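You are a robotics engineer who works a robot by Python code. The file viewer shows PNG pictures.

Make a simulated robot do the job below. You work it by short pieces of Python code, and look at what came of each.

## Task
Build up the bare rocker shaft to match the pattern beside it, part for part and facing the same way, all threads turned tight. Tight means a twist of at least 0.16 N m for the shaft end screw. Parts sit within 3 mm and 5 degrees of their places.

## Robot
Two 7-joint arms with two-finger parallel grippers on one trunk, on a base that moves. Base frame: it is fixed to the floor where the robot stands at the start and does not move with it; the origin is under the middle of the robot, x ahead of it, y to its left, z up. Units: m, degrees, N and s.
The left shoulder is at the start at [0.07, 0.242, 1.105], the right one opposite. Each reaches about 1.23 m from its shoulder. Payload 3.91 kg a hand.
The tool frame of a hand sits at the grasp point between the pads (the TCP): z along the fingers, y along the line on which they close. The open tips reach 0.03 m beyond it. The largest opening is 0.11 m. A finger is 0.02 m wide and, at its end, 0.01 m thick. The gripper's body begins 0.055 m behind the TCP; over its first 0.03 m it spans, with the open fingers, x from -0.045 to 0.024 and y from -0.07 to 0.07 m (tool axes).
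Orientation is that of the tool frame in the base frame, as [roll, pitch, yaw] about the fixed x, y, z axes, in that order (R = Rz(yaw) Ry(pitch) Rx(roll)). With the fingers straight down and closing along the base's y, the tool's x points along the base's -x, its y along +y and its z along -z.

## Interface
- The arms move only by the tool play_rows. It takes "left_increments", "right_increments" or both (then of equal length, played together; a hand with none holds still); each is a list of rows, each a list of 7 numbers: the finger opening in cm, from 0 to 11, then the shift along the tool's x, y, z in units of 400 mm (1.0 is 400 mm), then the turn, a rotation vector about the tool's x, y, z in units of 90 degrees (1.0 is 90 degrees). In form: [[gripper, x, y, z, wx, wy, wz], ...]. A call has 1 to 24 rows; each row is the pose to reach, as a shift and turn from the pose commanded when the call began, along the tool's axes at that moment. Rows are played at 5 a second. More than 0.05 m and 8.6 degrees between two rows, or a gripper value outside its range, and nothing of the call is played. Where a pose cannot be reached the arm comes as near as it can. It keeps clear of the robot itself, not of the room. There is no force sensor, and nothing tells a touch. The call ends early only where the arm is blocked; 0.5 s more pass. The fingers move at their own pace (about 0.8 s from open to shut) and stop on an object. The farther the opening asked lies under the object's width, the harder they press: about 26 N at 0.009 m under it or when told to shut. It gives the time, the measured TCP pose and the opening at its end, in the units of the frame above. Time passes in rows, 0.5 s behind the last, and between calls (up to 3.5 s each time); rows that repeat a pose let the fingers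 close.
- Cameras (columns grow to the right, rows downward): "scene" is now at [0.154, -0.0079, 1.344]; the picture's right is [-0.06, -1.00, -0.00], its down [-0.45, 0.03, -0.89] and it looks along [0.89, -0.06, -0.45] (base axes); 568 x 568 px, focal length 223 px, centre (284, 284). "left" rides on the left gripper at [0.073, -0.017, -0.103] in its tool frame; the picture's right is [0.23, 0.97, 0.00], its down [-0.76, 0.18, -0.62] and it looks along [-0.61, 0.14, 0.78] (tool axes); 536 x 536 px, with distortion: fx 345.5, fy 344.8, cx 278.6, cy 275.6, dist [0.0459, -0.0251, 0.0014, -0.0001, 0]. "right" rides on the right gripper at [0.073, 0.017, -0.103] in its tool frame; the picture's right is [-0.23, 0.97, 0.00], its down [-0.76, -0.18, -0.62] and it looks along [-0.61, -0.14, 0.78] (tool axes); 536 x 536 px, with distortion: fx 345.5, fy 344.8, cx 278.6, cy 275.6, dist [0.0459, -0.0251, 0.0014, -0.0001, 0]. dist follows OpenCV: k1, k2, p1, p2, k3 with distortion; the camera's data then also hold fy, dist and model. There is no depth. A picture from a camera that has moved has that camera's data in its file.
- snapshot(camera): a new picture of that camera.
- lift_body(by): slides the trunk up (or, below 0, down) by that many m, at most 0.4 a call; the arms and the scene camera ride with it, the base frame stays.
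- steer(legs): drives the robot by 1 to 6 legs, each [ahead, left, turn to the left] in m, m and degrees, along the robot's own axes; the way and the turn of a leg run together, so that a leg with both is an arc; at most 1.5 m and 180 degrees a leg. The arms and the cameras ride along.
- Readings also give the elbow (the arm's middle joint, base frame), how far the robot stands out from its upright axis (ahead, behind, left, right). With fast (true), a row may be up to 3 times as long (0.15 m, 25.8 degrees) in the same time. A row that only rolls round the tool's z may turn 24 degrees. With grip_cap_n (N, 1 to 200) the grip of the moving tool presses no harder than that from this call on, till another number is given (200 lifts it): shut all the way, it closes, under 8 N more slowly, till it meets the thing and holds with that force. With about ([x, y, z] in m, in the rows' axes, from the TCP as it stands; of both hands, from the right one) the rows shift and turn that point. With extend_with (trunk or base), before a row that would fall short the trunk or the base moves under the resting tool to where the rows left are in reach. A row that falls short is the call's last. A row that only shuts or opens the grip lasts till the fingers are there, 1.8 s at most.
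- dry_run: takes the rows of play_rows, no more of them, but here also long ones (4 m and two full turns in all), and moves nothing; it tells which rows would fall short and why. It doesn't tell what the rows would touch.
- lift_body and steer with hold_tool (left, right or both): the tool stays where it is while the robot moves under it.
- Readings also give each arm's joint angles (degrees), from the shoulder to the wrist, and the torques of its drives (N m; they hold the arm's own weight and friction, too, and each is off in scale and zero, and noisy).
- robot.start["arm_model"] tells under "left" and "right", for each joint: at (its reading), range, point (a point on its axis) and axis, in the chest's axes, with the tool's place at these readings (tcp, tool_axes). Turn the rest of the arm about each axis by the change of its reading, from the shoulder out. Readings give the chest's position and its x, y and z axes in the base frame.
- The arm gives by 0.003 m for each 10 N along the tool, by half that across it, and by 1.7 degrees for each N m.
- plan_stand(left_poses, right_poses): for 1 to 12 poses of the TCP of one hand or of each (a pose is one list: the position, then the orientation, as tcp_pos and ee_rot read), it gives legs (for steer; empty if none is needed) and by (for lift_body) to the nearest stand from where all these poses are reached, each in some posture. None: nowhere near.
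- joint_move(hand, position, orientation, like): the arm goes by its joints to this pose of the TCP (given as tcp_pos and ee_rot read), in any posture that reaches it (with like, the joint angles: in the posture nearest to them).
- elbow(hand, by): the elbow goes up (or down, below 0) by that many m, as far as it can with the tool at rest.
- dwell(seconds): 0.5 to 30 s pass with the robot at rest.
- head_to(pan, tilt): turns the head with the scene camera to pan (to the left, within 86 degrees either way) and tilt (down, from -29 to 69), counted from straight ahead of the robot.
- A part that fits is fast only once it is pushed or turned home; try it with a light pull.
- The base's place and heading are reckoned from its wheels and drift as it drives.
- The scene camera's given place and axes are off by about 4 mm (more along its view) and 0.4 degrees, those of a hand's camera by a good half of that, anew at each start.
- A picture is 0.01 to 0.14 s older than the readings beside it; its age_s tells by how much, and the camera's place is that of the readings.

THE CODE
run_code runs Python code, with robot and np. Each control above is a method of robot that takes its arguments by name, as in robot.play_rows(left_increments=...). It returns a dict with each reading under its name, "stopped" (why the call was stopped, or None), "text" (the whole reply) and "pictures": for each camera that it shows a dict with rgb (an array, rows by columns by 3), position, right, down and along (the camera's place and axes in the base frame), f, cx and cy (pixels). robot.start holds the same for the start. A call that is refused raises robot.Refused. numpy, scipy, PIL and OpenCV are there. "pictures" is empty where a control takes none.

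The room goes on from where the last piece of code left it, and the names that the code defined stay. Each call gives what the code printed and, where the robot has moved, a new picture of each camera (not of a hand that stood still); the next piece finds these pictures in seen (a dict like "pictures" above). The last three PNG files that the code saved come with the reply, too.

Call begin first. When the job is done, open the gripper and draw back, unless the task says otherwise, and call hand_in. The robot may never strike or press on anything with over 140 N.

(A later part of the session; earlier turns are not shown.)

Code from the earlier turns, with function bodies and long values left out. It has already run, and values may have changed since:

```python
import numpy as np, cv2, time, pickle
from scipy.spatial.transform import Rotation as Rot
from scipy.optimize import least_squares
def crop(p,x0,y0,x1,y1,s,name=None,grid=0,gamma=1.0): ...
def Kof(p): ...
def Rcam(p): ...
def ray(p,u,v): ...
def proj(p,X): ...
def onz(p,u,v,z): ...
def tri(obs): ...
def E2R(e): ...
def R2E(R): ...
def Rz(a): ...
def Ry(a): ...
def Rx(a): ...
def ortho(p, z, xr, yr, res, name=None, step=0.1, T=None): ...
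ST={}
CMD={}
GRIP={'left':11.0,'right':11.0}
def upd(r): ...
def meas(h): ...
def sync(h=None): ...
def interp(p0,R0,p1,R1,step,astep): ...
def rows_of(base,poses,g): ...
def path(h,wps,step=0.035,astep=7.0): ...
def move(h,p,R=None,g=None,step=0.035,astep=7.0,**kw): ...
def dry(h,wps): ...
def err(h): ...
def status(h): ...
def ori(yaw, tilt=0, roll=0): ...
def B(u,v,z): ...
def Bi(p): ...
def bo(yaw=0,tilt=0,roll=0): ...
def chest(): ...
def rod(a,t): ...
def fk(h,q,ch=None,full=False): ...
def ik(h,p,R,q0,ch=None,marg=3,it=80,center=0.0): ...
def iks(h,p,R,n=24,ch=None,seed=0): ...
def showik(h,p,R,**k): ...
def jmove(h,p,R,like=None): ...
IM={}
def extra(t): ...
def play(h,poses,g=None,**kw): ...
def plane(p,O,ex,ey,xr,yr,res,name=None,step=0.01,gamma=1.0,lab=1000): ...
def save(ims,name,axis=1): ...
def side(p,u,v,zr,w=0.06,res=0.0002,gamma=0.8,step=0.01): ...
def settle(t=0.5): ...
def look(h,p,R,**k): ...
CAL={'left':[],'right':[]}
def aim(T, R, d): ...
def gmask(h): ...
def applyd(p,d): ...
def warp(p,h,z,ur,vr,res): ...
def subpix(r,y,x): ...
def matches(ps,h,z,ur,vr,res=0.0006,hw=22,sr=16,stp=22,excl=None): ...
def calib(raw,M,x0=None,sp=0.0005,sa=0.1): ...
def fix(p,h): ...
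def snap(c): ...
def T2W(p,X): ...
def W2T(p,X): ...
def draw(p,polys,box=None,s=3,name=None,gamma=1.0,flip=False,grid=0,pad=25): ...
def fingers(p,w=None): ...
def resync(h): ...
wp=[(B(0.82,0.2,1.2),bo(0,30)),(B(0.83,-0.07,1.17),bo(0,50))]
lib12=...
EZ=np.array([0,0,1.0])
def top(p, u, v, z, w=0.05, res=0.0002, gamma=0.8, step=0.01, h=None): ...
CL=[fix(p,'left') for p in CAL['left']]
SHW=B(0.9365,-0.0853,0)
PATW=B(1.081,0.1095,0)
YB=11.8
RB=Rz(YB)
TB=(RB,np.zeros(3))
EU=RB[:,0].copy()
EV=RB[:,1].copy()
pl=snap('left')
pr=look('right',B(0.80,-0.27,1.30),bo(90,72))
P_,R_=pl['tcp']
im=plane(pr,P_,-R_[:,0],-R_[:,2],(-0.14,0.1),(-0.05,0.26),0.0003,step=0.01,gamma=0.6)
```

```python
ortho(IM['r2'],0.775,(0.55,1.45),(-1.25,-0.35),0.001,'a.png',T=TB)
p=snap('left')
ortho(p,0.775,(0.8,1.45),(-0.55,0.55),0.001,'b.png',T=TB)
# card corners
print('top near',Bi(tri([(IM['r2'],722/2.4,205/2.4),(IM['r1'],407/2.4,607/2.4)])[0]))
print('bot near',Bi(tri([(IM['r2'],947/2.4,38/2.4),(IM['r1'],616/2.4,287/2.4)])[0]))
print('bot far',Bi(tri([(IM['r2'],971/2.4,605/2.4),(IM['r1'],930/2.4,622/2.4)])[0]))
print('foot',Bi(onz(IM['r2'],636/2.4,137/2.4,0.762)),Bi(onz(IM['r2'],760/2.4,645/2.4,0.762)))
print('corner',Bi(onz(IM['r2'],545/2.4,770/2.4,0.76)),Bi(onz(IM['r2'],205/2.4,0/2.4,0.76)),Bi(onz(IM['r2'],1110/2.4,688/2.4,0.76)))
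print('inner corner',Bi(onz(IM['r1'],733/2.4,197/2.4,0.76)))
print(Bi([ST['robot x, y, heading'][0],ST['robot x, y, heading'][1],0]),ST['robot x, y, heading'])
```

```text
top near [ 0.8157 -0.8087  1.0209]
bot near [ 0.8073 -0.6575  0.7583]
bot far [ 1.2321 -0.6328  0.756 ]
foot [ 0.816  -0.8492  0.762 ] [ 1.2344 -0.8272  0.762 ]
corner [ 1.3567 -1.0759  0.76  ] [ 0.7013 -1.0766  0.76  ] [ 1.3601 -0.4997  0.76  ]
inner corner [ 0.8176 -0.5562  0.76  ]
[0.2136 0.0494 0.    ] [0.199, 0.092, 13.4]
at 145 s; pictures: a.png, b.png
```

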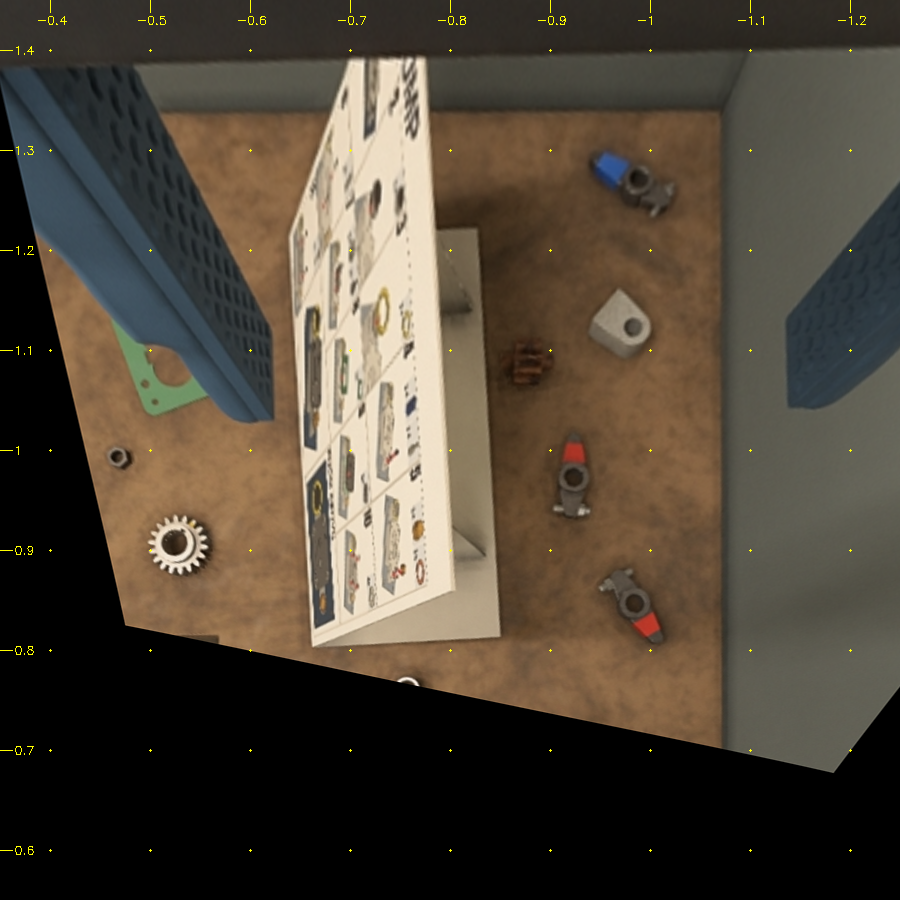

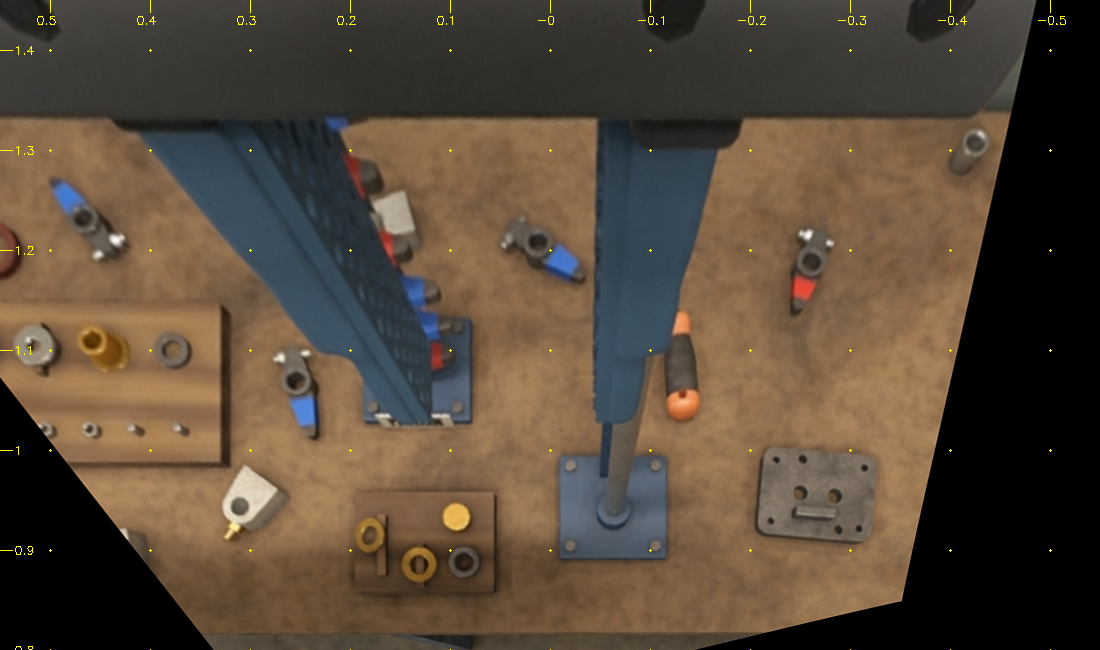

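```python
move('left',B(0.80,0.30,1.22),bo(0,10),g=6)
wp=[(B(0.90,-0.35,1.20),bo(90,30)),(B(0.92,-0.35,1.15),bo(150,10))]
print(dry('right',wp)); play('right',path('right',wp)); settle(); p=snap('right'); status('right')
save(plane(p,B(0.21,0.05,0),EV,EZ,(-0.7,0.7),(-0.3,1.0),0.0015,step=0.1,gamma=0.7),'a.png')
IM['body']=p
```

```text
every row is in reach
right tcp [ 0.9713 -0.153   1.1483] [-180.0, 9.9, -18.3] w 0.1099 err mm [-0.8  1.5 -1.7] deg [-0.03 -0.09 -0.1 ] 
  q [79.9, 67.0, -70.5, 108.0, 98.8, -103.5, -106.1] elbow [0.6704, -0.5396, 1.2461]
at 152 s; pictures: scene, right, left, a.png
```

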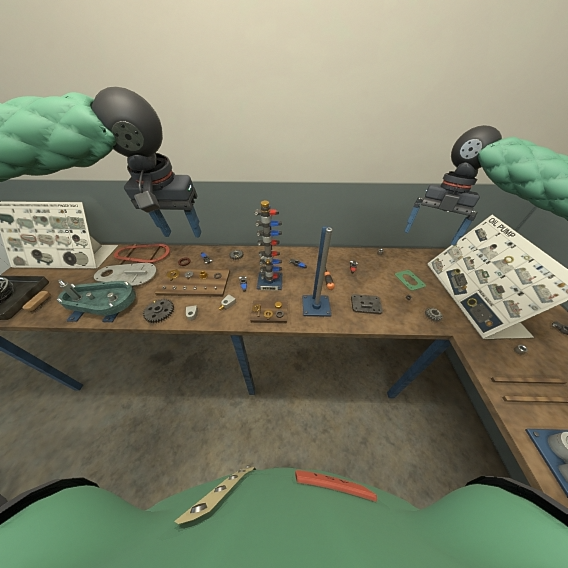

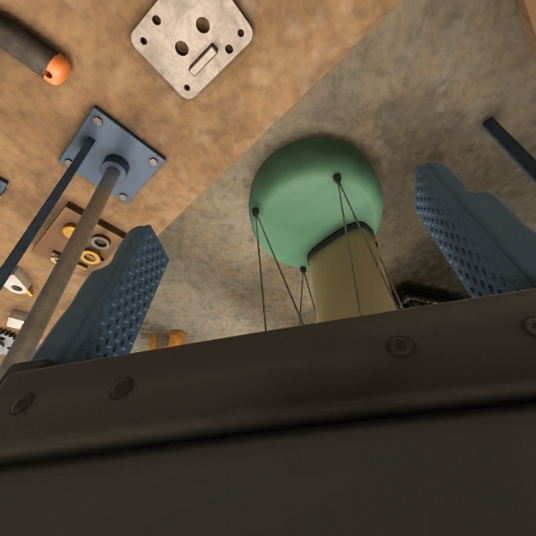

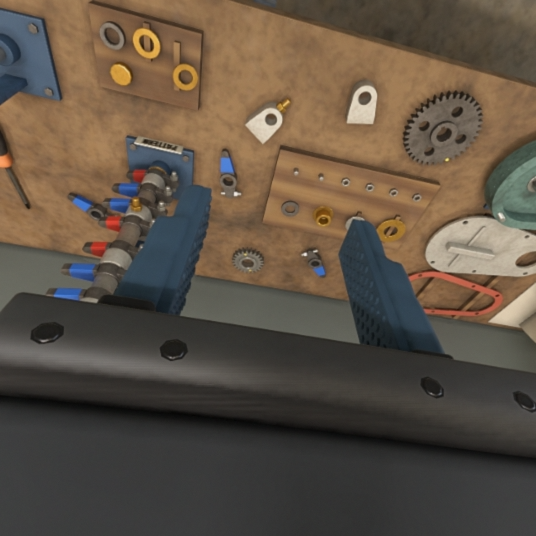

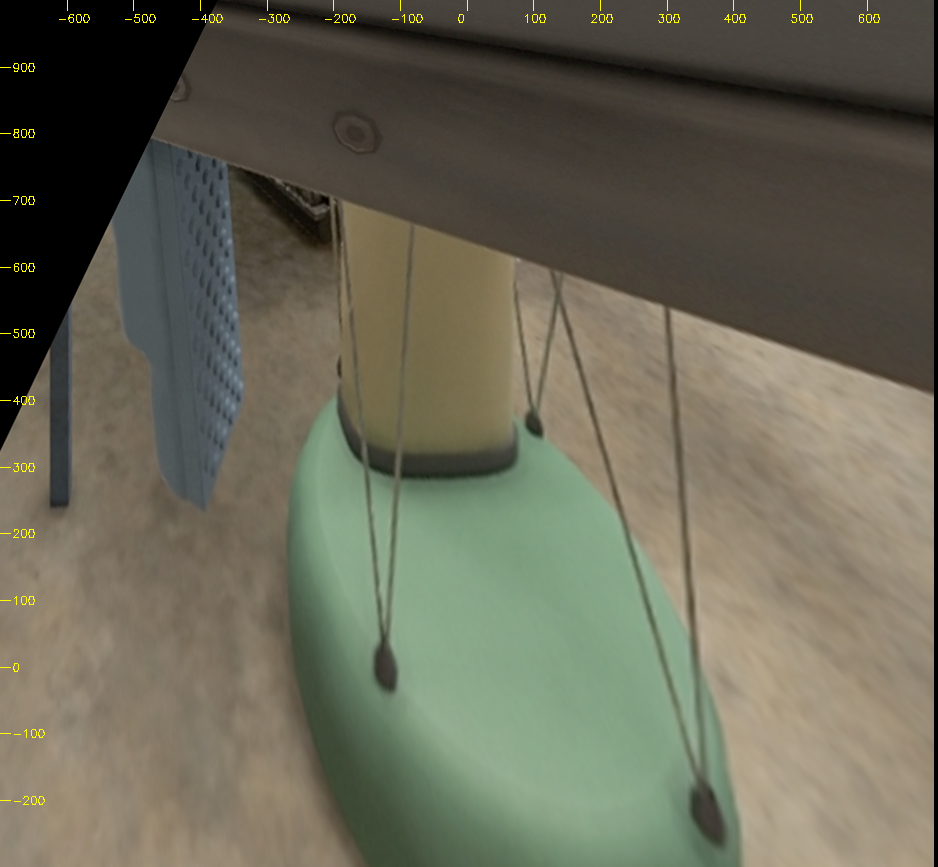

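```python
move('right',B(0.85,-0.33,1.17),bo(80,40),g=6)
r=upd(robot.steer(legs=[[0.115,-0.03,-1.6]])); print(extra(r['text']),r['robot x, y, heading'],Bi(list(r['robot x, y, heading'][:2])+[0]))
resync('left');resync('right')
V=[]
V.append(look('right',B(0.935,-0.18,1.15),bo(85,55)))
V.append(look('right',B(0.935,-0.18,1.00),bo(85,55)))
V.append(look('right',B(0.935,-0.18,0.87),bo(85,45))); status('right')
move('right',B(0.935,-0.30,1.0),bo(85,45))
move('left',B(0.84,0.10,1.22),bo(-20,30))
V.append(look('left',B(0.85,0.0,1.16),bo(-35,50))); status('left')
V.append(look('left',B(0.85,0.0,1.0),bo(-35,50)))
V.append(look('left',B(0.86,0.0,0.87),bo(-35,45))); status('left')
save([side(p,0.9383,-0.0624,zr,w=0.02) for p,zr in zip(V,[(1.0,1.14),(0.86,1.0),(0.76,0.9)]*2)],'a.png')
```

```text
[0.3162, 0.0907, 11.4] [0.3281 0.0241 0.    ]
right tcp [0.9525 0.0157 0.8694] [179.7, 45.3, -83.3] w 0.0603 err mm [ 0.4  0.7 -0.6] deg [0.27 0.25 0.11] 
  q [53.6, 65.1, -79.3, 119.2, 97.9, -41.4, -47.5] elbow [0.739, -0.5523, 1.1266]
STOPPED None left hand out of reach, approached as far as the arm can: row 5 (row 5: joint 4 at its end (1 is at the shoulder); short by 0.008 m and 1.0 degrees)
left joints allow a turn about the tool's z of: [250.0, -90.0]
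Traceback (most recent call last):
  File "code24", line 10, in <module>
    move('left',B(0.84,0.10,1.22),bo(-20,30))
    ~~~~^^^^^^^^^^^^^^^^^^^^^^^^^^^^^^^^^^^^^
RuntimeError: stopped
at 168 s; pictures: scene, right, left
```

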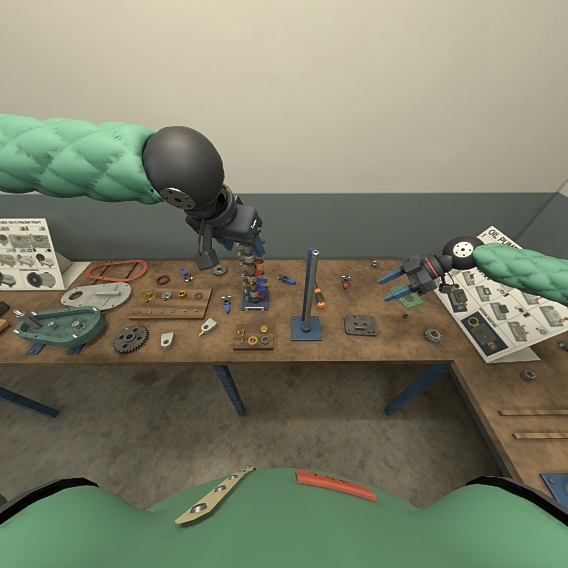

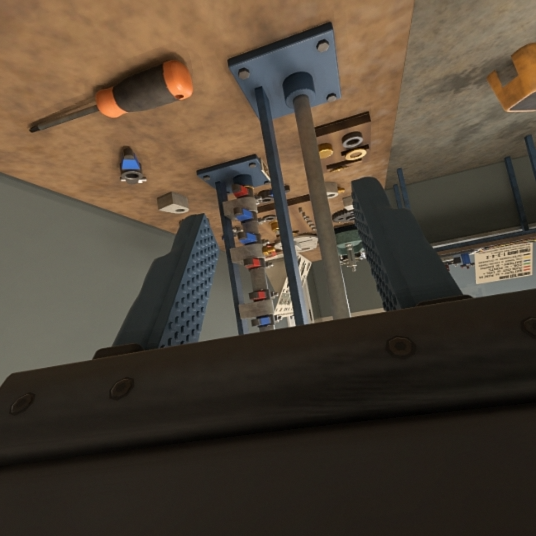

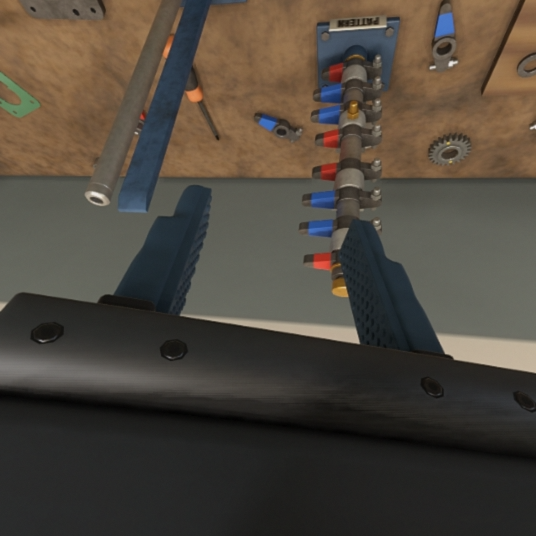

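```python
lib13=r'''
SH=np.array([0.9383,-0.0624]); PAT=np.array([1.078,0.136])
def boxd(P,lo,hi):
    d=np.maximum(np.maximum(np.array(lo)-P,P-np.array(hi)),0); return np.linalg.norm(d,axis=1)
def obst(P):
    D={'pattern':boxd(P,[PAT[0]-0.04,PAT[1]-0.058,0.7],[PAT[0]+0.046,PAT[1]+0.04,1.145]),
       'shaft':boxd(P,[SH[0]-0.01,SH[1]-0.012,0.7],[SH[0]+0.045,SH[1]+0.012,1.13]),
       'wall':np.minimum(1.36-P[:,0],P[:,1]+1.077),
       'bench':np.minimum(boxd(P,[0.817,-1.1,0.7],[1.4,1.6,0.76]),boxd(P,[-0.2,-1.1,0.7],[1.4,-0.556,0.76])),
       'card2':boxd(P,[1.1,0.92,0.7],[1.4,1.5,1.05])}
    c=[]
    for t in np.linspace(0,1,14): c.append(boxd(P,[0.805,-0.66-0.152*t,0.7],[1.245,-0.63-0.152*t,0.76+0.265*t]))
    c.append(boxd(P,[0.81,-0.85,0.7],[1.24,-0.7,0.77]))
    D['card']=np.min(c,0); return D
def handpts(h,g):
    s=-1 if h=='left' else 1; w=g/200; out=[]
    for y in(-1,1):
        for z in(0.025,0.01,-0.01,-0.03): out.append((0,y*(w+0.005),z,0.011))
    for x in(-0.035,-0.01,0.014):
        for y in(-0.06,-0.03,0,0.03,0.06):
            for z in(-0.065,-0.09): out.append((x,y,z,0.013))
    out+=[(0.078,s*0.017,-0.114,0.022),(0.05,s*0.01,-0.125,0.015),(0,0,-0.13,0.036),(0,0,-0.19,0.05)]
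    return np.array(out)
def clear(h,q,p,R,g,skip=()):
    hp=handpts(h,g); P=hp[:,:3]@R.T+p; r=hp[:,3]; names=['hand']*len(r)
    if q is not None:
        pts=fk(h,q,None,True)[2]; pts[5]=p-0.19*R[:,2]
        for a,b,r0,r1,nm in[(pts[1],pts[3],0.07,0.065,'upper'),(pts[3],pts[5],0.06,0.038,'fore')]:
            t=np.linspace(0,1,14); P=np.vstack([P,a+(b-a)*t[:,None]]); r=np.r_[r,r0+(r1-r0)*t]; names+=[nm]*14
    out={}
    for k,d in obst(Bi(P)).items():
        if k in skip: continue
        i=np.argmin(d-r); out[k]=(float(d[i]-r[i]),names[i])
    o='right' if h=='left' else 'left'
    ho=handpts(o,GRIP[o]); Po=ho[:,:3]@CMD[o][1].T+CMD[o][0]; ro=ho[:,3]
    e=np.array(ST[o+'_elbow']); wv=CMD[o][0]-0.19*CMD[o][1][:,2]; t=np.linspace(0,1,14)
    Po=np.vstack([Po,e+(wv-e)*t[:,None]]); ro=np.r_[ro,0.06-0.022*t]
    dd=np.linalg.norm(P[:,None]-Po[None],axis=2)-r[:,None]-ro[None]; out['other']=(float(dd.min()),names[int(np.argmin(dd.min(1)))])
    return out
def check(h,poses,g=None,skip=(),q0=None):
    q=np.array(ST[h+'_joint angles'] if q0 is None else q0,float); g=GRIP[h] if g is None else g; worst={}; emax=0; ch=chest()
    for i,(p,R) in enumerate(poses):
        q,e=ik(h,p,R,q,ch,marg=1,it=15); emax=max(emax,e)
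        for k,v in clear(h,q,p,R,g,skip).items():
            if k not in worst or v[0]<worst[k][0]: worst[k]=(round(v[0],3),v[1],i)
    return worst,emax,q
def go(h,wps,g=None,skip=(),lim=0.015,step=0.035,astep=7.0,quiet=False,**kw):
    ps=path(h,wps,step,astep); w,e,q=check(h,ps,g,skip)
    bad={k:v for k,v in w.items() if v[0]<lim}
    if bad: raise RuntimeError('clearance %s of %d'%(bad,len(ps)))
    t=dry(h,wps)
    if 'every row is in reach' not in t: raise RuntimeError(t)
    near={k:v for k,v in w.items() if v[0]<0.04 and k!='bench'}
    if near and not quiet: print('near',h,near)
    return play(h,ps,g,**kw)
def look(h,p,R,via=(),**k):
    go(h,list(via)+[(p,R)],**k); settle(0.6); return snap(h)
'''
open('lib.py','a').write(lib13); exec(lib13)
r=upd(robot.lift_body(by=0.08)); resync('left'); resync('right'); print(ST['chest position'])
V.append(look('left',B(0.82,-0.06,1.16),bo(0,50),via=[(B(0.87,-0.03,1.26),bo(0,35))])); status('left')
V.append(look('left',B(0.82,-0.06,1.0),bo(0,50)))
V.append(look('left',B(0.83,-0.06,0.87),bo(0,45))); status('left')
save([side(p,0.9383,-0.0624,zr,w=0.02) for p,zr in zip(V,[(1.0,1.14),(0.86,1.0),(0.76,0.9)]*2)],'a.png')
```

```text
[0.3271, 0.0938, 1.3566]
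left tcp [0.8128 0.1119 1.1588] [179.8, 49.8, -168.3] w 0.0602 err mm [-2.1  2.9 -1.2] deg [0.09 0.22 0.05] 
  q [103.7, 10.7, -110.0, 140.8, 47.1, -102.5, 132.0] elbow [0.8371, 0.5152, 1.4693]
left tcp [0.823  0.1137 0.8691] [179.7, 45.0, -168.5] w 0.0602 err mm [-1.7  2.7 -0.9] deg [ 0.21  0.04 -0.09] 
  q [82.4, 6.3, -131.3, 123.6, 23.3, -93.1, 136.9] elbow [0.8533, 0.4835, 1.265]
at 178 s; pictures: scene, right, left, a.png
```

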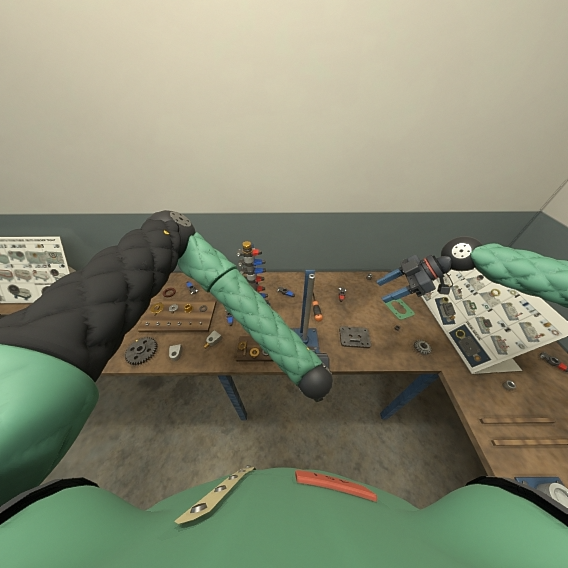

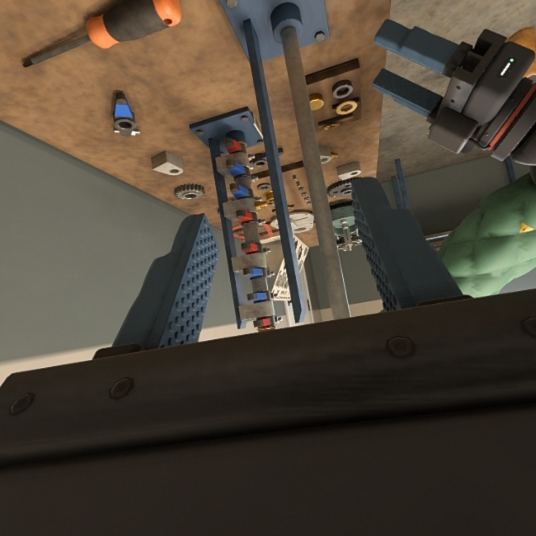

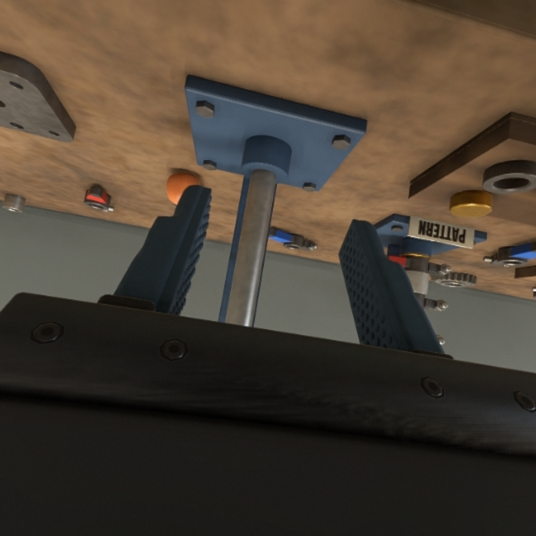

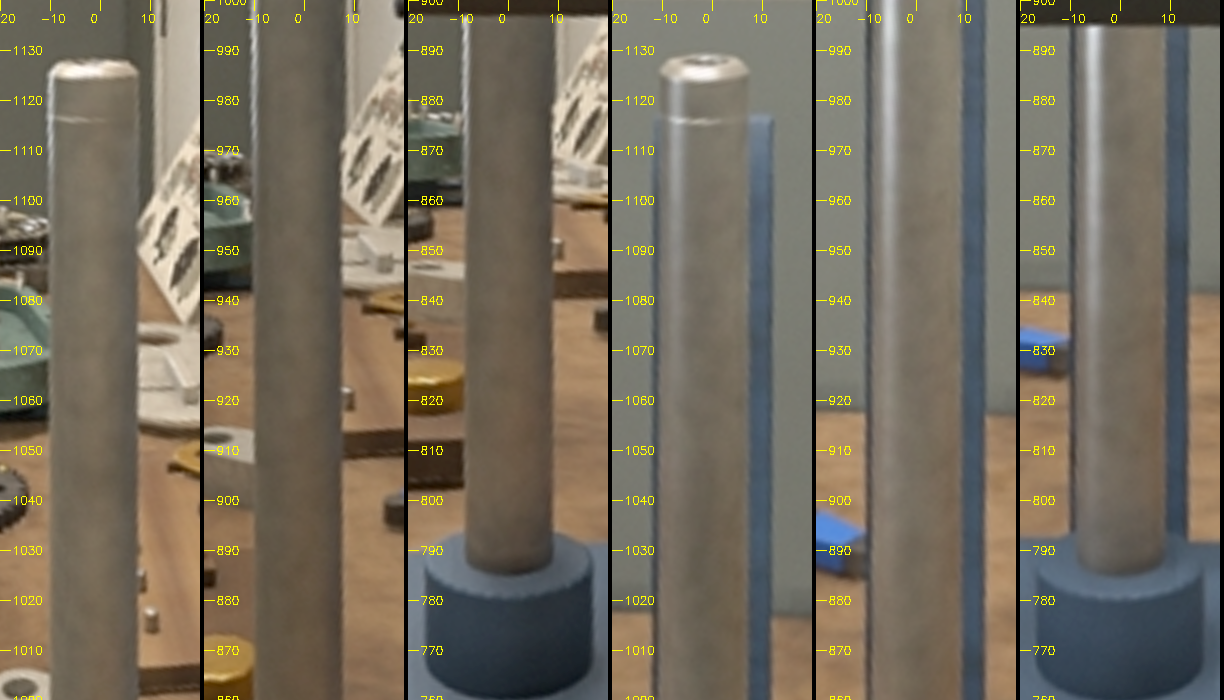

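```python
lib14=r'''
from scipy.ndimage import map_coordinates
LOG={'left':[],'right':[]}
def logp(h,p): LOG[h].append([CMD[h][0].copy(),CMD[h][1].copy(),p['tcp'][0],p['tcp'][1]])
def refit(h,n=25,show=False):
    L=LOG[h][-n:]; c=np.mean([l[0] for l in L],0)
    def f(x):
        E=Rot.from_rotvec(x[3:]).as_matrix()
        return np.concatenate([np.r_[(E@(l[0]-c)+c+x[:3]-l[2])/0.0007,Rot.from_matrix(E@l[1]@l[3].T).as_rotvec()/np.radians(0.15)] for l in L])
    s=least_squares(f,np.zeros(6),x_scale=0.001,loss='soft_l1'); x=s.x; E=Rot.from_rotvec(x[3:]).as_matrix()
    for l in LOG[h]: l[0]=E@(l[0]-c)+c+x[:3]; l[1]=E@l[1]
    CMD[h]=(E@(CMD[h][0]-c)+c+x[:3],E@CMD[h][1])
    if show: print('refit',h,len(L),(x[:3]*1000).round(1),np.degrees(x[3:]).round(2),'rms',(s.fun.reshape(-1,6).std(0)*[.7,.7,.7,.15,.15,.15]).round(2))
def resync(h):
    settle(0.5); p=snap(h); CMD[h]=p['tcp']; LOG[h].clear(); logp(h,p); return p
def sync(h=None):
    for k in ([h] if h else ['left','right']): CMD[k]=meas(k); LOG[k].clear()
def look(h,p,R,via=(),**k):
    go(h,list(via)+[(p,R)],**k); settle(0.6); s=snap(h); logp(h,s); refit(h); return s
def cerr(h,p): return (Bi(p['tcp'][0]-CMD[h][0])*1000).round(1),Bi(np.degrees(Rot.from_matrix(p['tcp'][1]@CMD[h][1].T).as_rotvec())).round(2)
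def handmask(p):
    if 'mask' in p: return p['mask']
    m=np.full((536,536),255,np.uint8); w=p.get('w',0.11)
    body=[(0,288),(536,366),(536,536),(0,536)] if p['hand']=='left' else [(0,362),(536,284),(536,536),(0,536)]
    cv2.fillPoly(m,[np.array(body,np.int32)],0)
    for s in(1,-1):
        for z0,z1,t in[(0.0,0.0325,0.0125),(-0.05,0.009,0.018)]:
            c=np.array([[x,s*(w/2+y),z] for x in(-0.011,0.012) for y in(-0.0005,t) for z in(z0,z1)])
            cv2.fillConvexPoly(m,cv2.convexHull(proj(p,T2W(p,c)).round().astype(np.int32)),0)
    m[:3]=0;m[:,:3]=0;m[:,-3:]=0; p['mask']=m; return m
def circ(r,z,a0=0,a1=360,n=None,c=(0,0)):
    n=n or max(6,int(abs(a1-a0)/7.5)+1); a=np.radians(np.linspace(a0,a1,n)); return np.stack([c[0]+r*np.cos(a),c[1]+r*np.sin(a),np.full(n,z)],1)
def seg(a,b,n=None):
    a=np.array(a,float);b=np.array(b,float); n=n or max(3,int(np.linalg.norm(a-b)/0.0013)); return a+(b-a)*np.linspace(0,1,n)[:,None]
def pose(x):
    # x: u,v,z (m), yaw, tilt about u, tilt about v (deg) in the bench frame
    return B(*x[:3]),RB@Rot.from_rotvec(np.radians([x[4],x[5],0])).as_matrix()@Rz(x[3])
def unpose(t,R):
    M=RB.T@R; z=M[:,2]; ax=np.cross([0,0,1.0],z); s=np.linalg.norm(ax); rv=ax/(s+1e-12)*np.arctan2(s,z[2]); Y=Rot.from_rotvec(-rv).as_matrix()@M
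    return np.r_[Bi(t),np.degrees(np.arctan2(Y[1,0],Y[0,0])),np.degrees(rv[:2])]
def lines(model,x,p):
    t,R=pose(x); cam=R.T@(p['position']-t); return [l@R.T+t for l in model(cam)]
def fit(views,model,x0,free=(0,1),search=(8,4,2.5,2),usemask=True,show=True):
    x=np.array(x0,float); free=list(free); sc=np.array([1e-3,1e-3,1e-3,1,1,1])[free]
    for sr in search:
        obs=[]; t,R=pose(x)
        for p in views:
            if 'f32' not in p: p['f32']=cv2.GaussianBlur(np.sqrt(np.ascontiguousarray(p['rgb']).astype(np.float32)+4),(0,0),0.7)
            m=handmask(p); Ls=lines(model,x,p); Pm=[];Nn=[];U=[]
            for l in Ls:
                u=proj(p,l); tg=np.gradient(u,axis=0); tg/=np.linalg.norm(tg,axis=1)[:,None]+1e-9
                Pm.append(l);U.append(u);Nn.append(np.stack([-tg[:,1],tg[:,0]],1))
            Pm=np.vstack(Pm);U=np.vstack(U);Nn=np.vstack(Nn)
            ok=(U>3).all(1)&(U<532).all(1); Pm,U,Nn=Pm[ok],U[ok],Nn[ok]
            if usemask: ok=m[U[:,1].round().astype(int),U[:,0].round().astype(int)]>0; Pm,U,Nn=Pm[ok],U[ok],Nn[ok]
            if len(U)<3: continue
            s=np.arange(-sr-0.5,sr+0.51,0.25); S=U[:,None]+s[None,:,None]*Nn[:,None]
            pr=np.stack([map_coordinates(p['f32'][...,c],[S[...,1],S[...,0]],order=3,mode='nearest') for c in range(3)],-1)
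            d=pr[:,4:]-pr[:,:-4]; g=np.sqrt((d.mean(2)**2)+4*d.var(2)); s2=s[2:-2]
            k=np.argmax(g*np.exp(-0.5*(s2/sr)**2),1); gg=g[np.arange(len(k)),k]
            wt=np.clip(gg/0.5,0,1)*(k>0)*(k<len(s2)-1)
            obs.append((p,(Pm-t)@R,Nn,U+s2[k][:,None]*Nn,wt))
        def f(y):
            xx=x.copy(); xx[free]=y*sc; t,R=pose(xx)
            return np.concatenate([((proj(p,L@R.T+t)-Q)*N).sum(1)*w for p,L,N,Q,w in obs])
        so=least_squares(f,x[free]/sc,loss='cauchy',f_scale=max(0.5,sr/4),diff_step=None); x[free]=so.x*sc
    if show: print('fit',np.r_[x[:3]*1000,x[3:]].round(1),'res px %.2f'%np.median(np.abs(so.fun)),'n',len(so.fun))
    return x
def show(views,model,x,name=None,size=420,gamma=0.75,pad=14):
    ims=[]
    for p in views:
        L=lines(model,x,p); a=np.vstack([proj(p,l) for l in L]); s=size/(np.ptp(a,axis=0).max()+2*pad)
        ims.append(draw(p,L,None,s,gamma=gamma,flip=True,pad=pad))
    if name: save(ims,name)
    return ims
def m_ring(ro,ri,h):
    def m(cam):
        a=np.degrees(np.arctan2(cam[1],cam[0])); el=np.degrees(np.arctan2(cam[2]-h,np.hypot(cam[0],cam[1])))
        out=[circ(ro,h,a+90,a+270),circ(ro,0,a-80,a+80)]
        if el>20 and ri: out.append(circ(ri,h))
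        if h>0.006:
            out.append(circ(ro,h,a-80,a+80)); b=np.degrees(np.arccos(ro/np.hypot(cam[0],cam[1]))) if np.hypot(cam[0],cam[1])>ro else None
            if b and el<70:
                for s in(1,-1): c=ro*np.array([np.cos(np.radians(a+s*b)),np.sin(np.radians(a+s*b))]); out.append(seg([*c,0.001],[*c,h-0.001]))
        return out
    return m
'''
open('lib.py','a').write(lib14); exec(lib14)
SH=np.array([0.9375,-0.0618])
resync('left'); resync('right')
w1=look('left',B(0.89,0.135,0.85),bo(-10,0),via=[(B(0.85,0.05,0.92),bo(-5,25))],g=8); status('left')
ra=look('right',B(1.175,-0.262,0.84),bo(0,-5),via=[(B(1.0,-0.32,1.0),bo(40,20))],g=11); status('right')
save([top(w1,0.888,0.132,0.782,0.06,0.0002),top(ra,1.183,-0.262,0.7745,0.06,0.0002)],'a.png')
```

```text
left tcp [0.8438 0.3144 0.8504] [-179.9, -0.1, -178.0] w 0.0801 err mm [1.1 0.2 0.8] deg [-0.12  0.01  0.04] 
  q [87.6, 35.6, -126.6, 119.5, 66.7, -58.6, 81.5] elbow [0.7286, 0.7184, 1.3186]
right tcp [ 1.2027 -0.0141  0.8392] [-179.8, -4.9, -168.4] w 0.1099 err mm [-1.   1.6 -0.8] deg [-0.15 -0.11 -0.18] 
  q [62.9, 40.6, -82.1, 79.9, 74.1, -80.1, 39.4] elbow [0.8826, -0.3697, 1.164]
at 186 s; pictures: scene, right, left, a.png
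```

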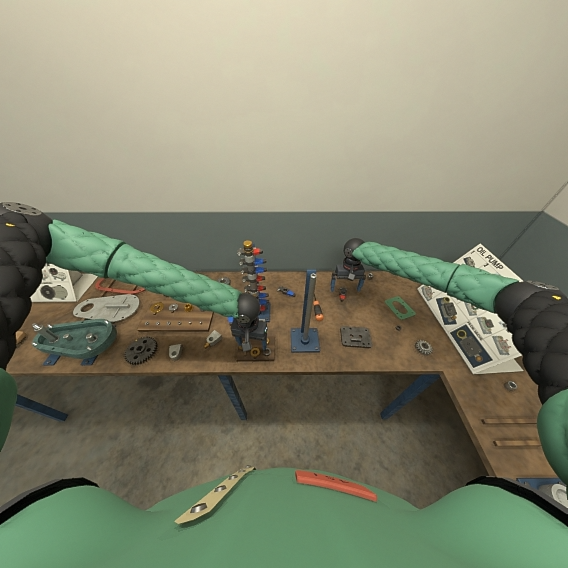

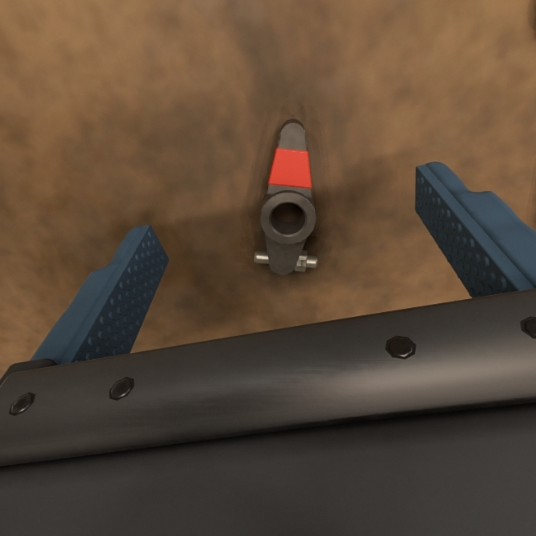

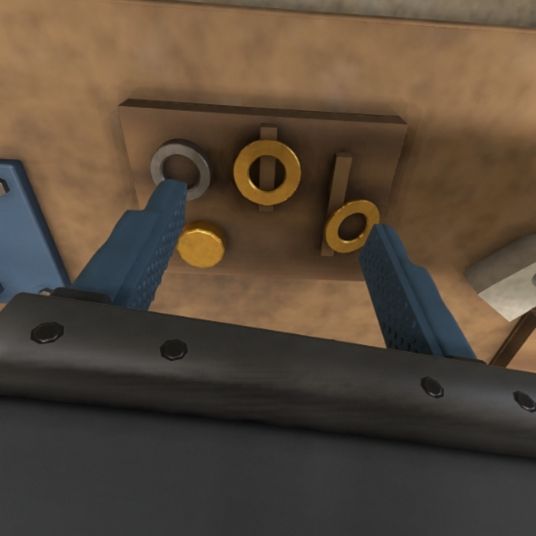

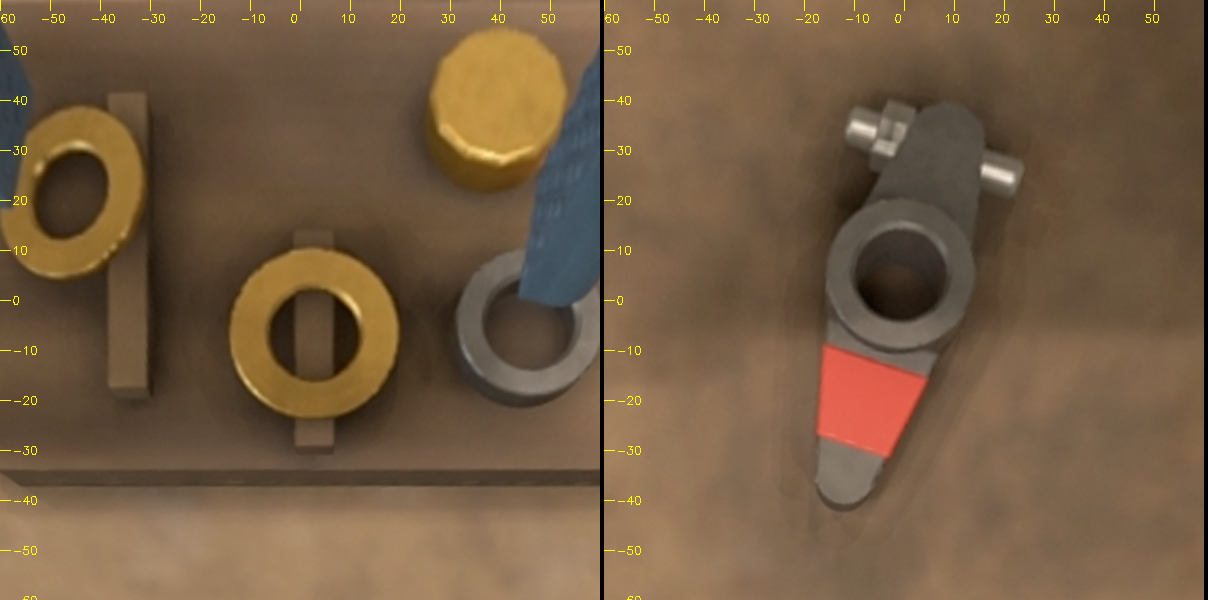

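```python
lib15=r'''
def at(P,R,o):
    # TCP place that puts tool point o at world point P
    return np.array(P)-R@np.array(o,float)
M_WASH=m_ring(0.0168,0.0093,0.003)
def m_rocker(col):
    x1,L={'red':(0.036,0.0465),'blue':(0.0455,0.056)}[col]; w0,w1={'red':(0.0109,0.0075),'blue':(0.0112,0.0071)}[col]; x0=0.0173; zt=0.0146
    def m(cam):
        a=np.degrees(np.arctan2(cam[1],cam[0])); el=np.degrees(np.arctan2(cam[2]-0.018,np.hypot(cam[0],cam[1])))
        out=[circ(0.0145,0.018),circ(0.0092,0.018)]
        c=[[x0,w0,zt],[x1,w1,zt],[x1,-w1,zt],[x0,-w0,zt]]
        out+=[seg(c[i],c[(i+1)%4])[1:-1] for i in range(4)]
        out.append(circ(0.0058,zt,-80,80,9,(L-0.0058,0))); out.append(circ(0.007,zt,100,260,9,(-0.031,0)))
        return out
    return m
'''
open('lib.py','a').write(lib15); exec(lib15)
R=bo(-35,45); w2=look('left',at(B(0.882,0.129,0.79),R,[0,0,0.06]),R,g=6); status('left')
R=bo(-15,45); ra2=look('right',at(B(1.187,-0.261,0.775),R,[0,0,0.07]),R,g=6); status('right')
xw=fit([w1,w2],M_WASH,[0.8815,0.129,0.779,0,0,0],free=(0,1,2))
xr=fit([ra,ra2],m_rocker('red'),[1.187,-0.261,0.76,165,0,0],free=(0,1,2,3))
show([w1,w2],M_WASH,xw,'a.png',size=560); show([ra,ra2],m_rocker('red'),xr,'b.png',size=700)
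```

```text
left tcp [0.8009 0.3241 0.8332] [-179.7, 45.2, 156.8] w 0.0602 err mm [2.4 0.4 0.8] deg [-0.24 -0.03 -0.18] 
  q [69.5, 51.5, -123.4, 130.0, -8.0, -50.5, 88.3] elbow [0.5803, 0.8056, 1.2143]
right tcp [ 1.1664 -0.0099  0.8255] [-179.8, 45.1, 176.8] w 0.0598 err mm [0.4 0.1 0.8] deg [-0.09 -0.06 -0.09] 
  q [51.9, 47.3, -83.1, 101.0, 12.4, -65.9, 88.4] elbow [0.8152, -0.4292, 1.1167]
fit [881.5 129.3 778.6   0.    0.    0. ] res px 0.26 n 192
fit [1187.6 -261.   758.   164.1    0.     0. ] res px 0.45 n 326
at 193 s; pictures: scene, right, left, a.png, b.png
```

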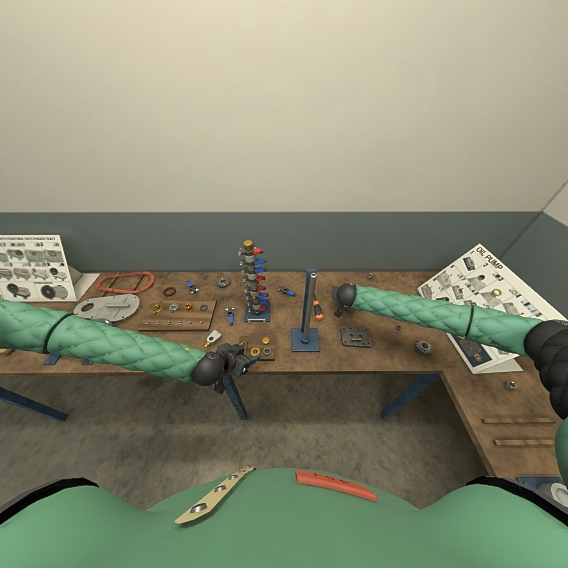

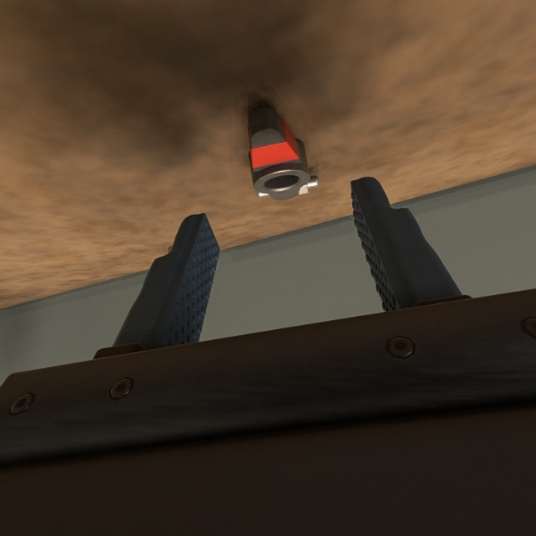

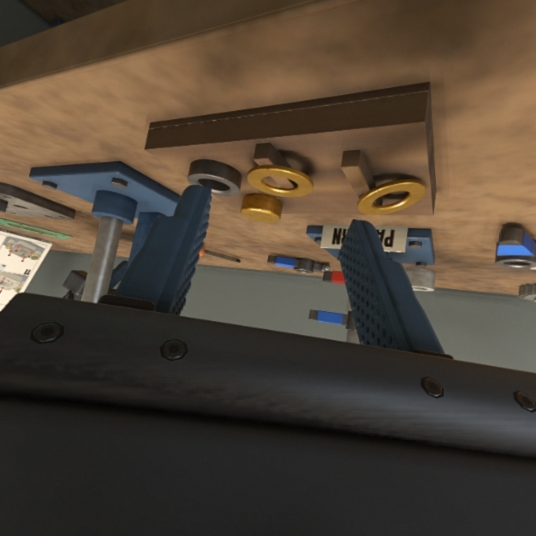

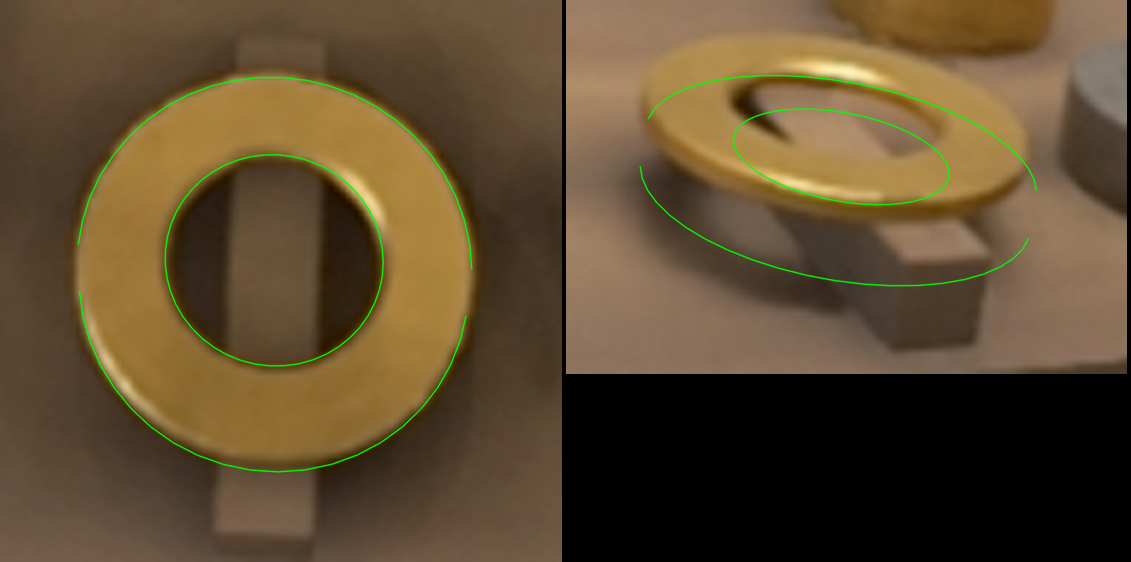

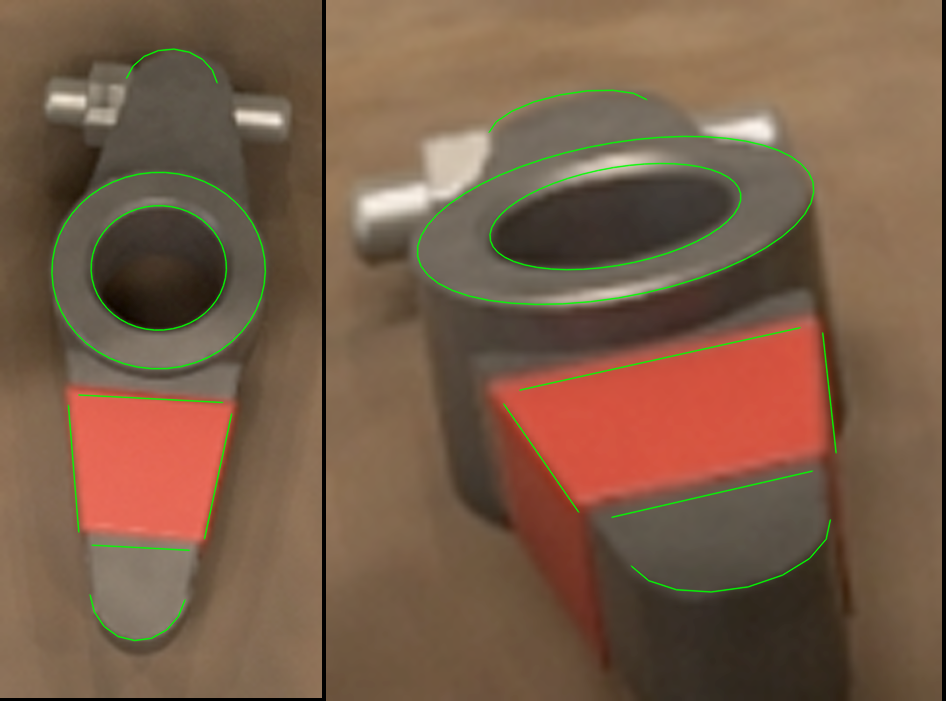

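```python
lib16=r'''
def m_rocker(col):
    x1,L={'red':(0.0347,0.0462),'blue':(0.0437,0.0552)}[col]; w0,w1={'red':(0.0109,0.0076),'blue':(0.0112,0.0072)}[col]; x0=0.0167; zt=0.0147
    def m(cam):
        a=np.degrees(np.arctan2(cam[1],cam[0])); el=np.degrees(np.arctan2(cam[2]-0.018,np.hypot(cam[0],cam[1])))
        out=[circ(0.0147,0.018),circ(0.0092,0.018)]
        c=[[x0,w0,zt],[x1,w1,zt],[x1,-w1,zt],[x0,-w0,zt]]
        out+=[seg(c[i],c[(i+1)%4])[1:-1] for i in range(4)]
        out.append(circ(0.006,zt,-80,80,9,(L-0.006,0))); out.append(circ(0.007,zt,100,260,9,(-0.0308,0)))
        return out
    return m
M_WASH=m_ring(0.0168,0.0092,0.002)
'''
open('lib.py','a').write(lib16); exec(lib16)
xw=fit([w1,w2],M_WASH,[0.8805,0.129,0.783,0,0,0],free=(0,1,2))
xr=fit([ra,ra2],m_rocker('red'),xr,free=(0,1,2,3))
fit([ra,ra2],m_rocker('red'),xr,free=(0,1,2,3,4,5))
fit([ra],m_rocker('red'),np.r_[xr[:2],0.76,xr[3:]],free=(0,1,3))
fit([ra2],m_rocker('red'),xr,free=(1,2,3))
show([w1,w2],M_WASH,xw,'a.png',size=560); show([ra,ra2],m_rocker('red'),xr,'b.png',size=700)
# ridge and tray heights
for a,b in [((1136/4.0,0),(0,0))]: pass
save([crop(w2,130,70,450,240,4,grid=10,gamma=0.7)],'c.png')
```

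```text
fit [879.8 129.3 783.5   0.    0.    0. ] res px 0.48 n 192
fit [1187.6 -261.   758.   164.     0.     0. ] res px 0.26 n 326
fit [1187.4 -261.2  757.9  163.9   -0.6    0.6] res px 0.25 n 326
fit [1186.8 -261.   760.   164.2    0.     0. ] res px 0.24 n 163
fit [1187.6 -260.7  758.1  164.3    0.     0. ] res px 0.25 n 163
at 193 s; pictures: a.png, b.png, c.png
```

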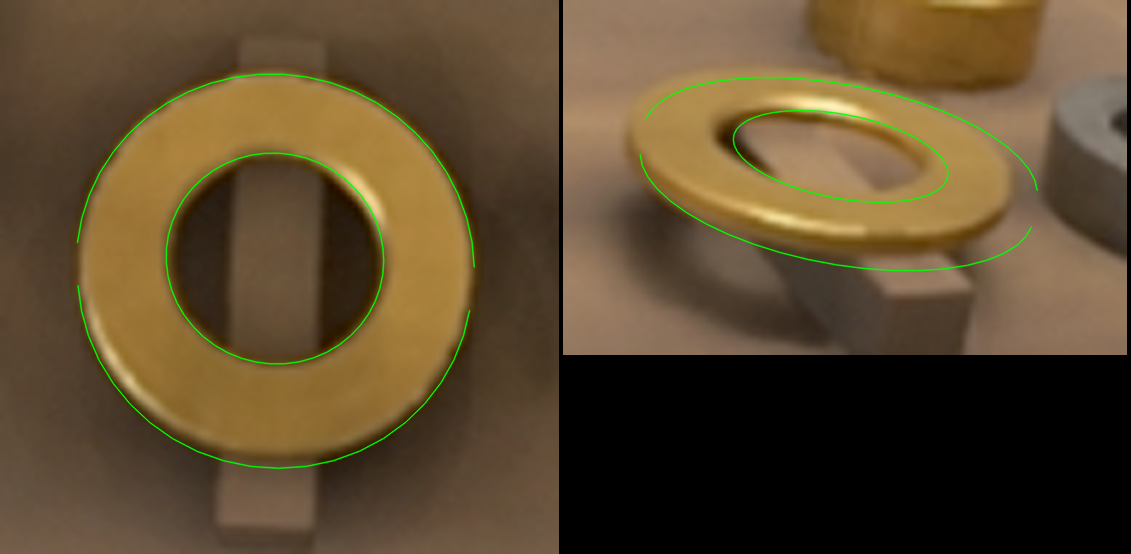

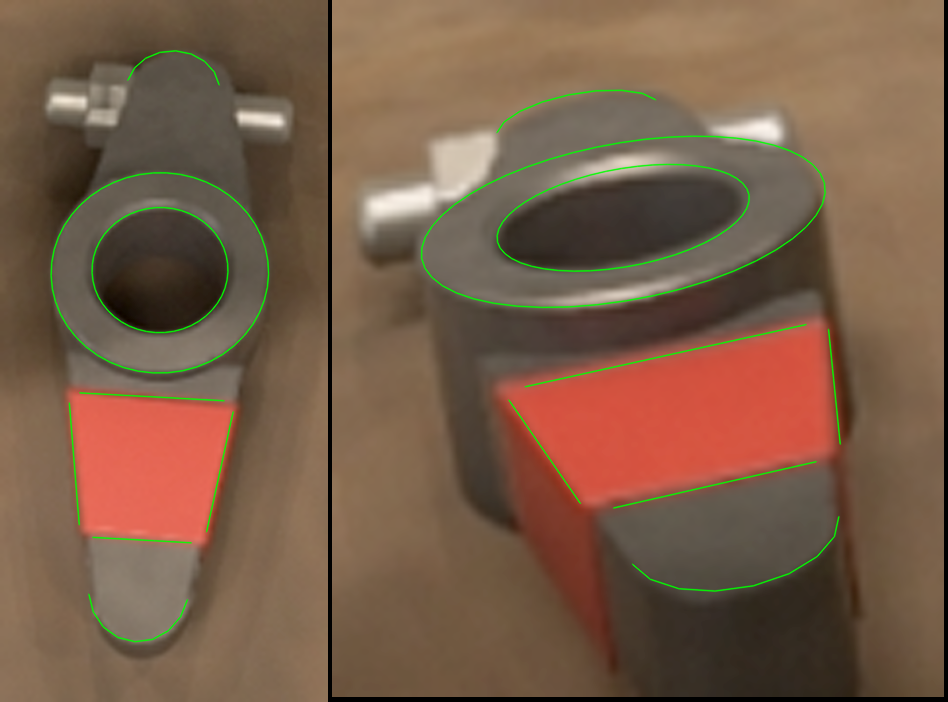

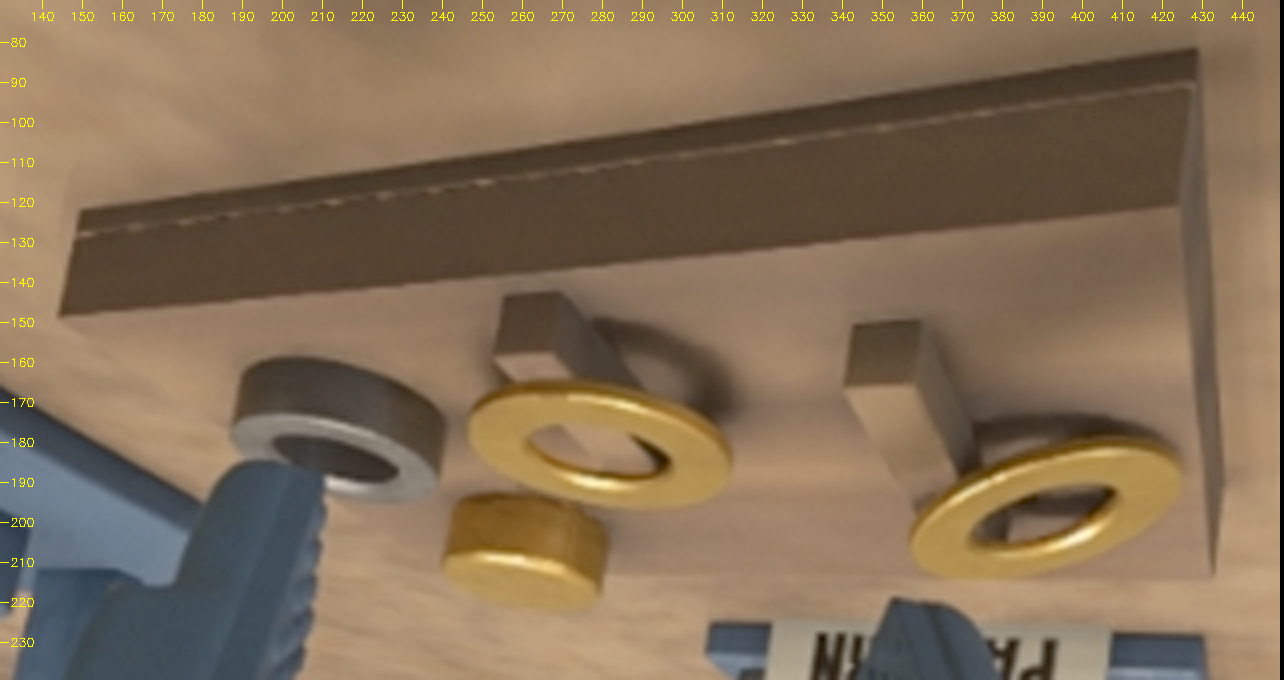

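```python
def rawof(p):
    q={k:p[k] for k in('rgb','f','fy','cx','cy','dist')}; q.update(p['raw']); return q
go('left',[(B(0.86,0.25,0.92),bo(-20,35))],g=11)
go('right',[(B(1.08,-0.33,0.92),bo(0,35))],g=11)
T=B(0.95,0.37,0.76)
for yaw,tilt,d in [(0,42,0.16),(-45,45,0.17),(-90,45,0.17),(-125,40,0.17),(-125,-15,0.12),(-60,-30,0.13),(0,-30,0.13),(50,40,0.17),(30,45,0.2)]:
    R=bo(yaw,tilt)
    try: CAL['left'].append(rawof(look('left',aim(T,R,d)+[0,0,0.01],R)))
    except RuntimeError as e: print(yaw,tilt,str(e)[:150])
T=B(1.06,-0.36,0.76)
for yaw,tilt,d in [(0,42,0.15),(45,45,0.15),(90,42,0.15),(130,35,0.15),(130,-20,0.12),(60,-30,0.12),(0,-30,0.12),(-50,40,0.15),(-75,35,0.15)]:
    R=bo(yaw,tilt)
    try: CAL['right'].append(rawof(look('right',aim(T,R,d),R)))
    except RuntimeError as e: print(yaw,tilt,str(e)[:150])
print(len(CAL['left']),len(CAL['right'])); refit('left',show=True); refit('right',show=True)
```

```text
-60 -30 clearance {'pattern': (0.006, 'hand', 9)} of 10
20 21
refit left 11 [-0. -0.  0.] [ 0. -0.  0.] rms [0.85 0.84 0.55 0.21 0.09 0.15]
refit right 12 [ 0. -0.  0.] [-0.  0.  0.] rms [0.75 1.48 0.93 0.13 0.11 0.07]
at 246 s; pictures: scene, right, left
```

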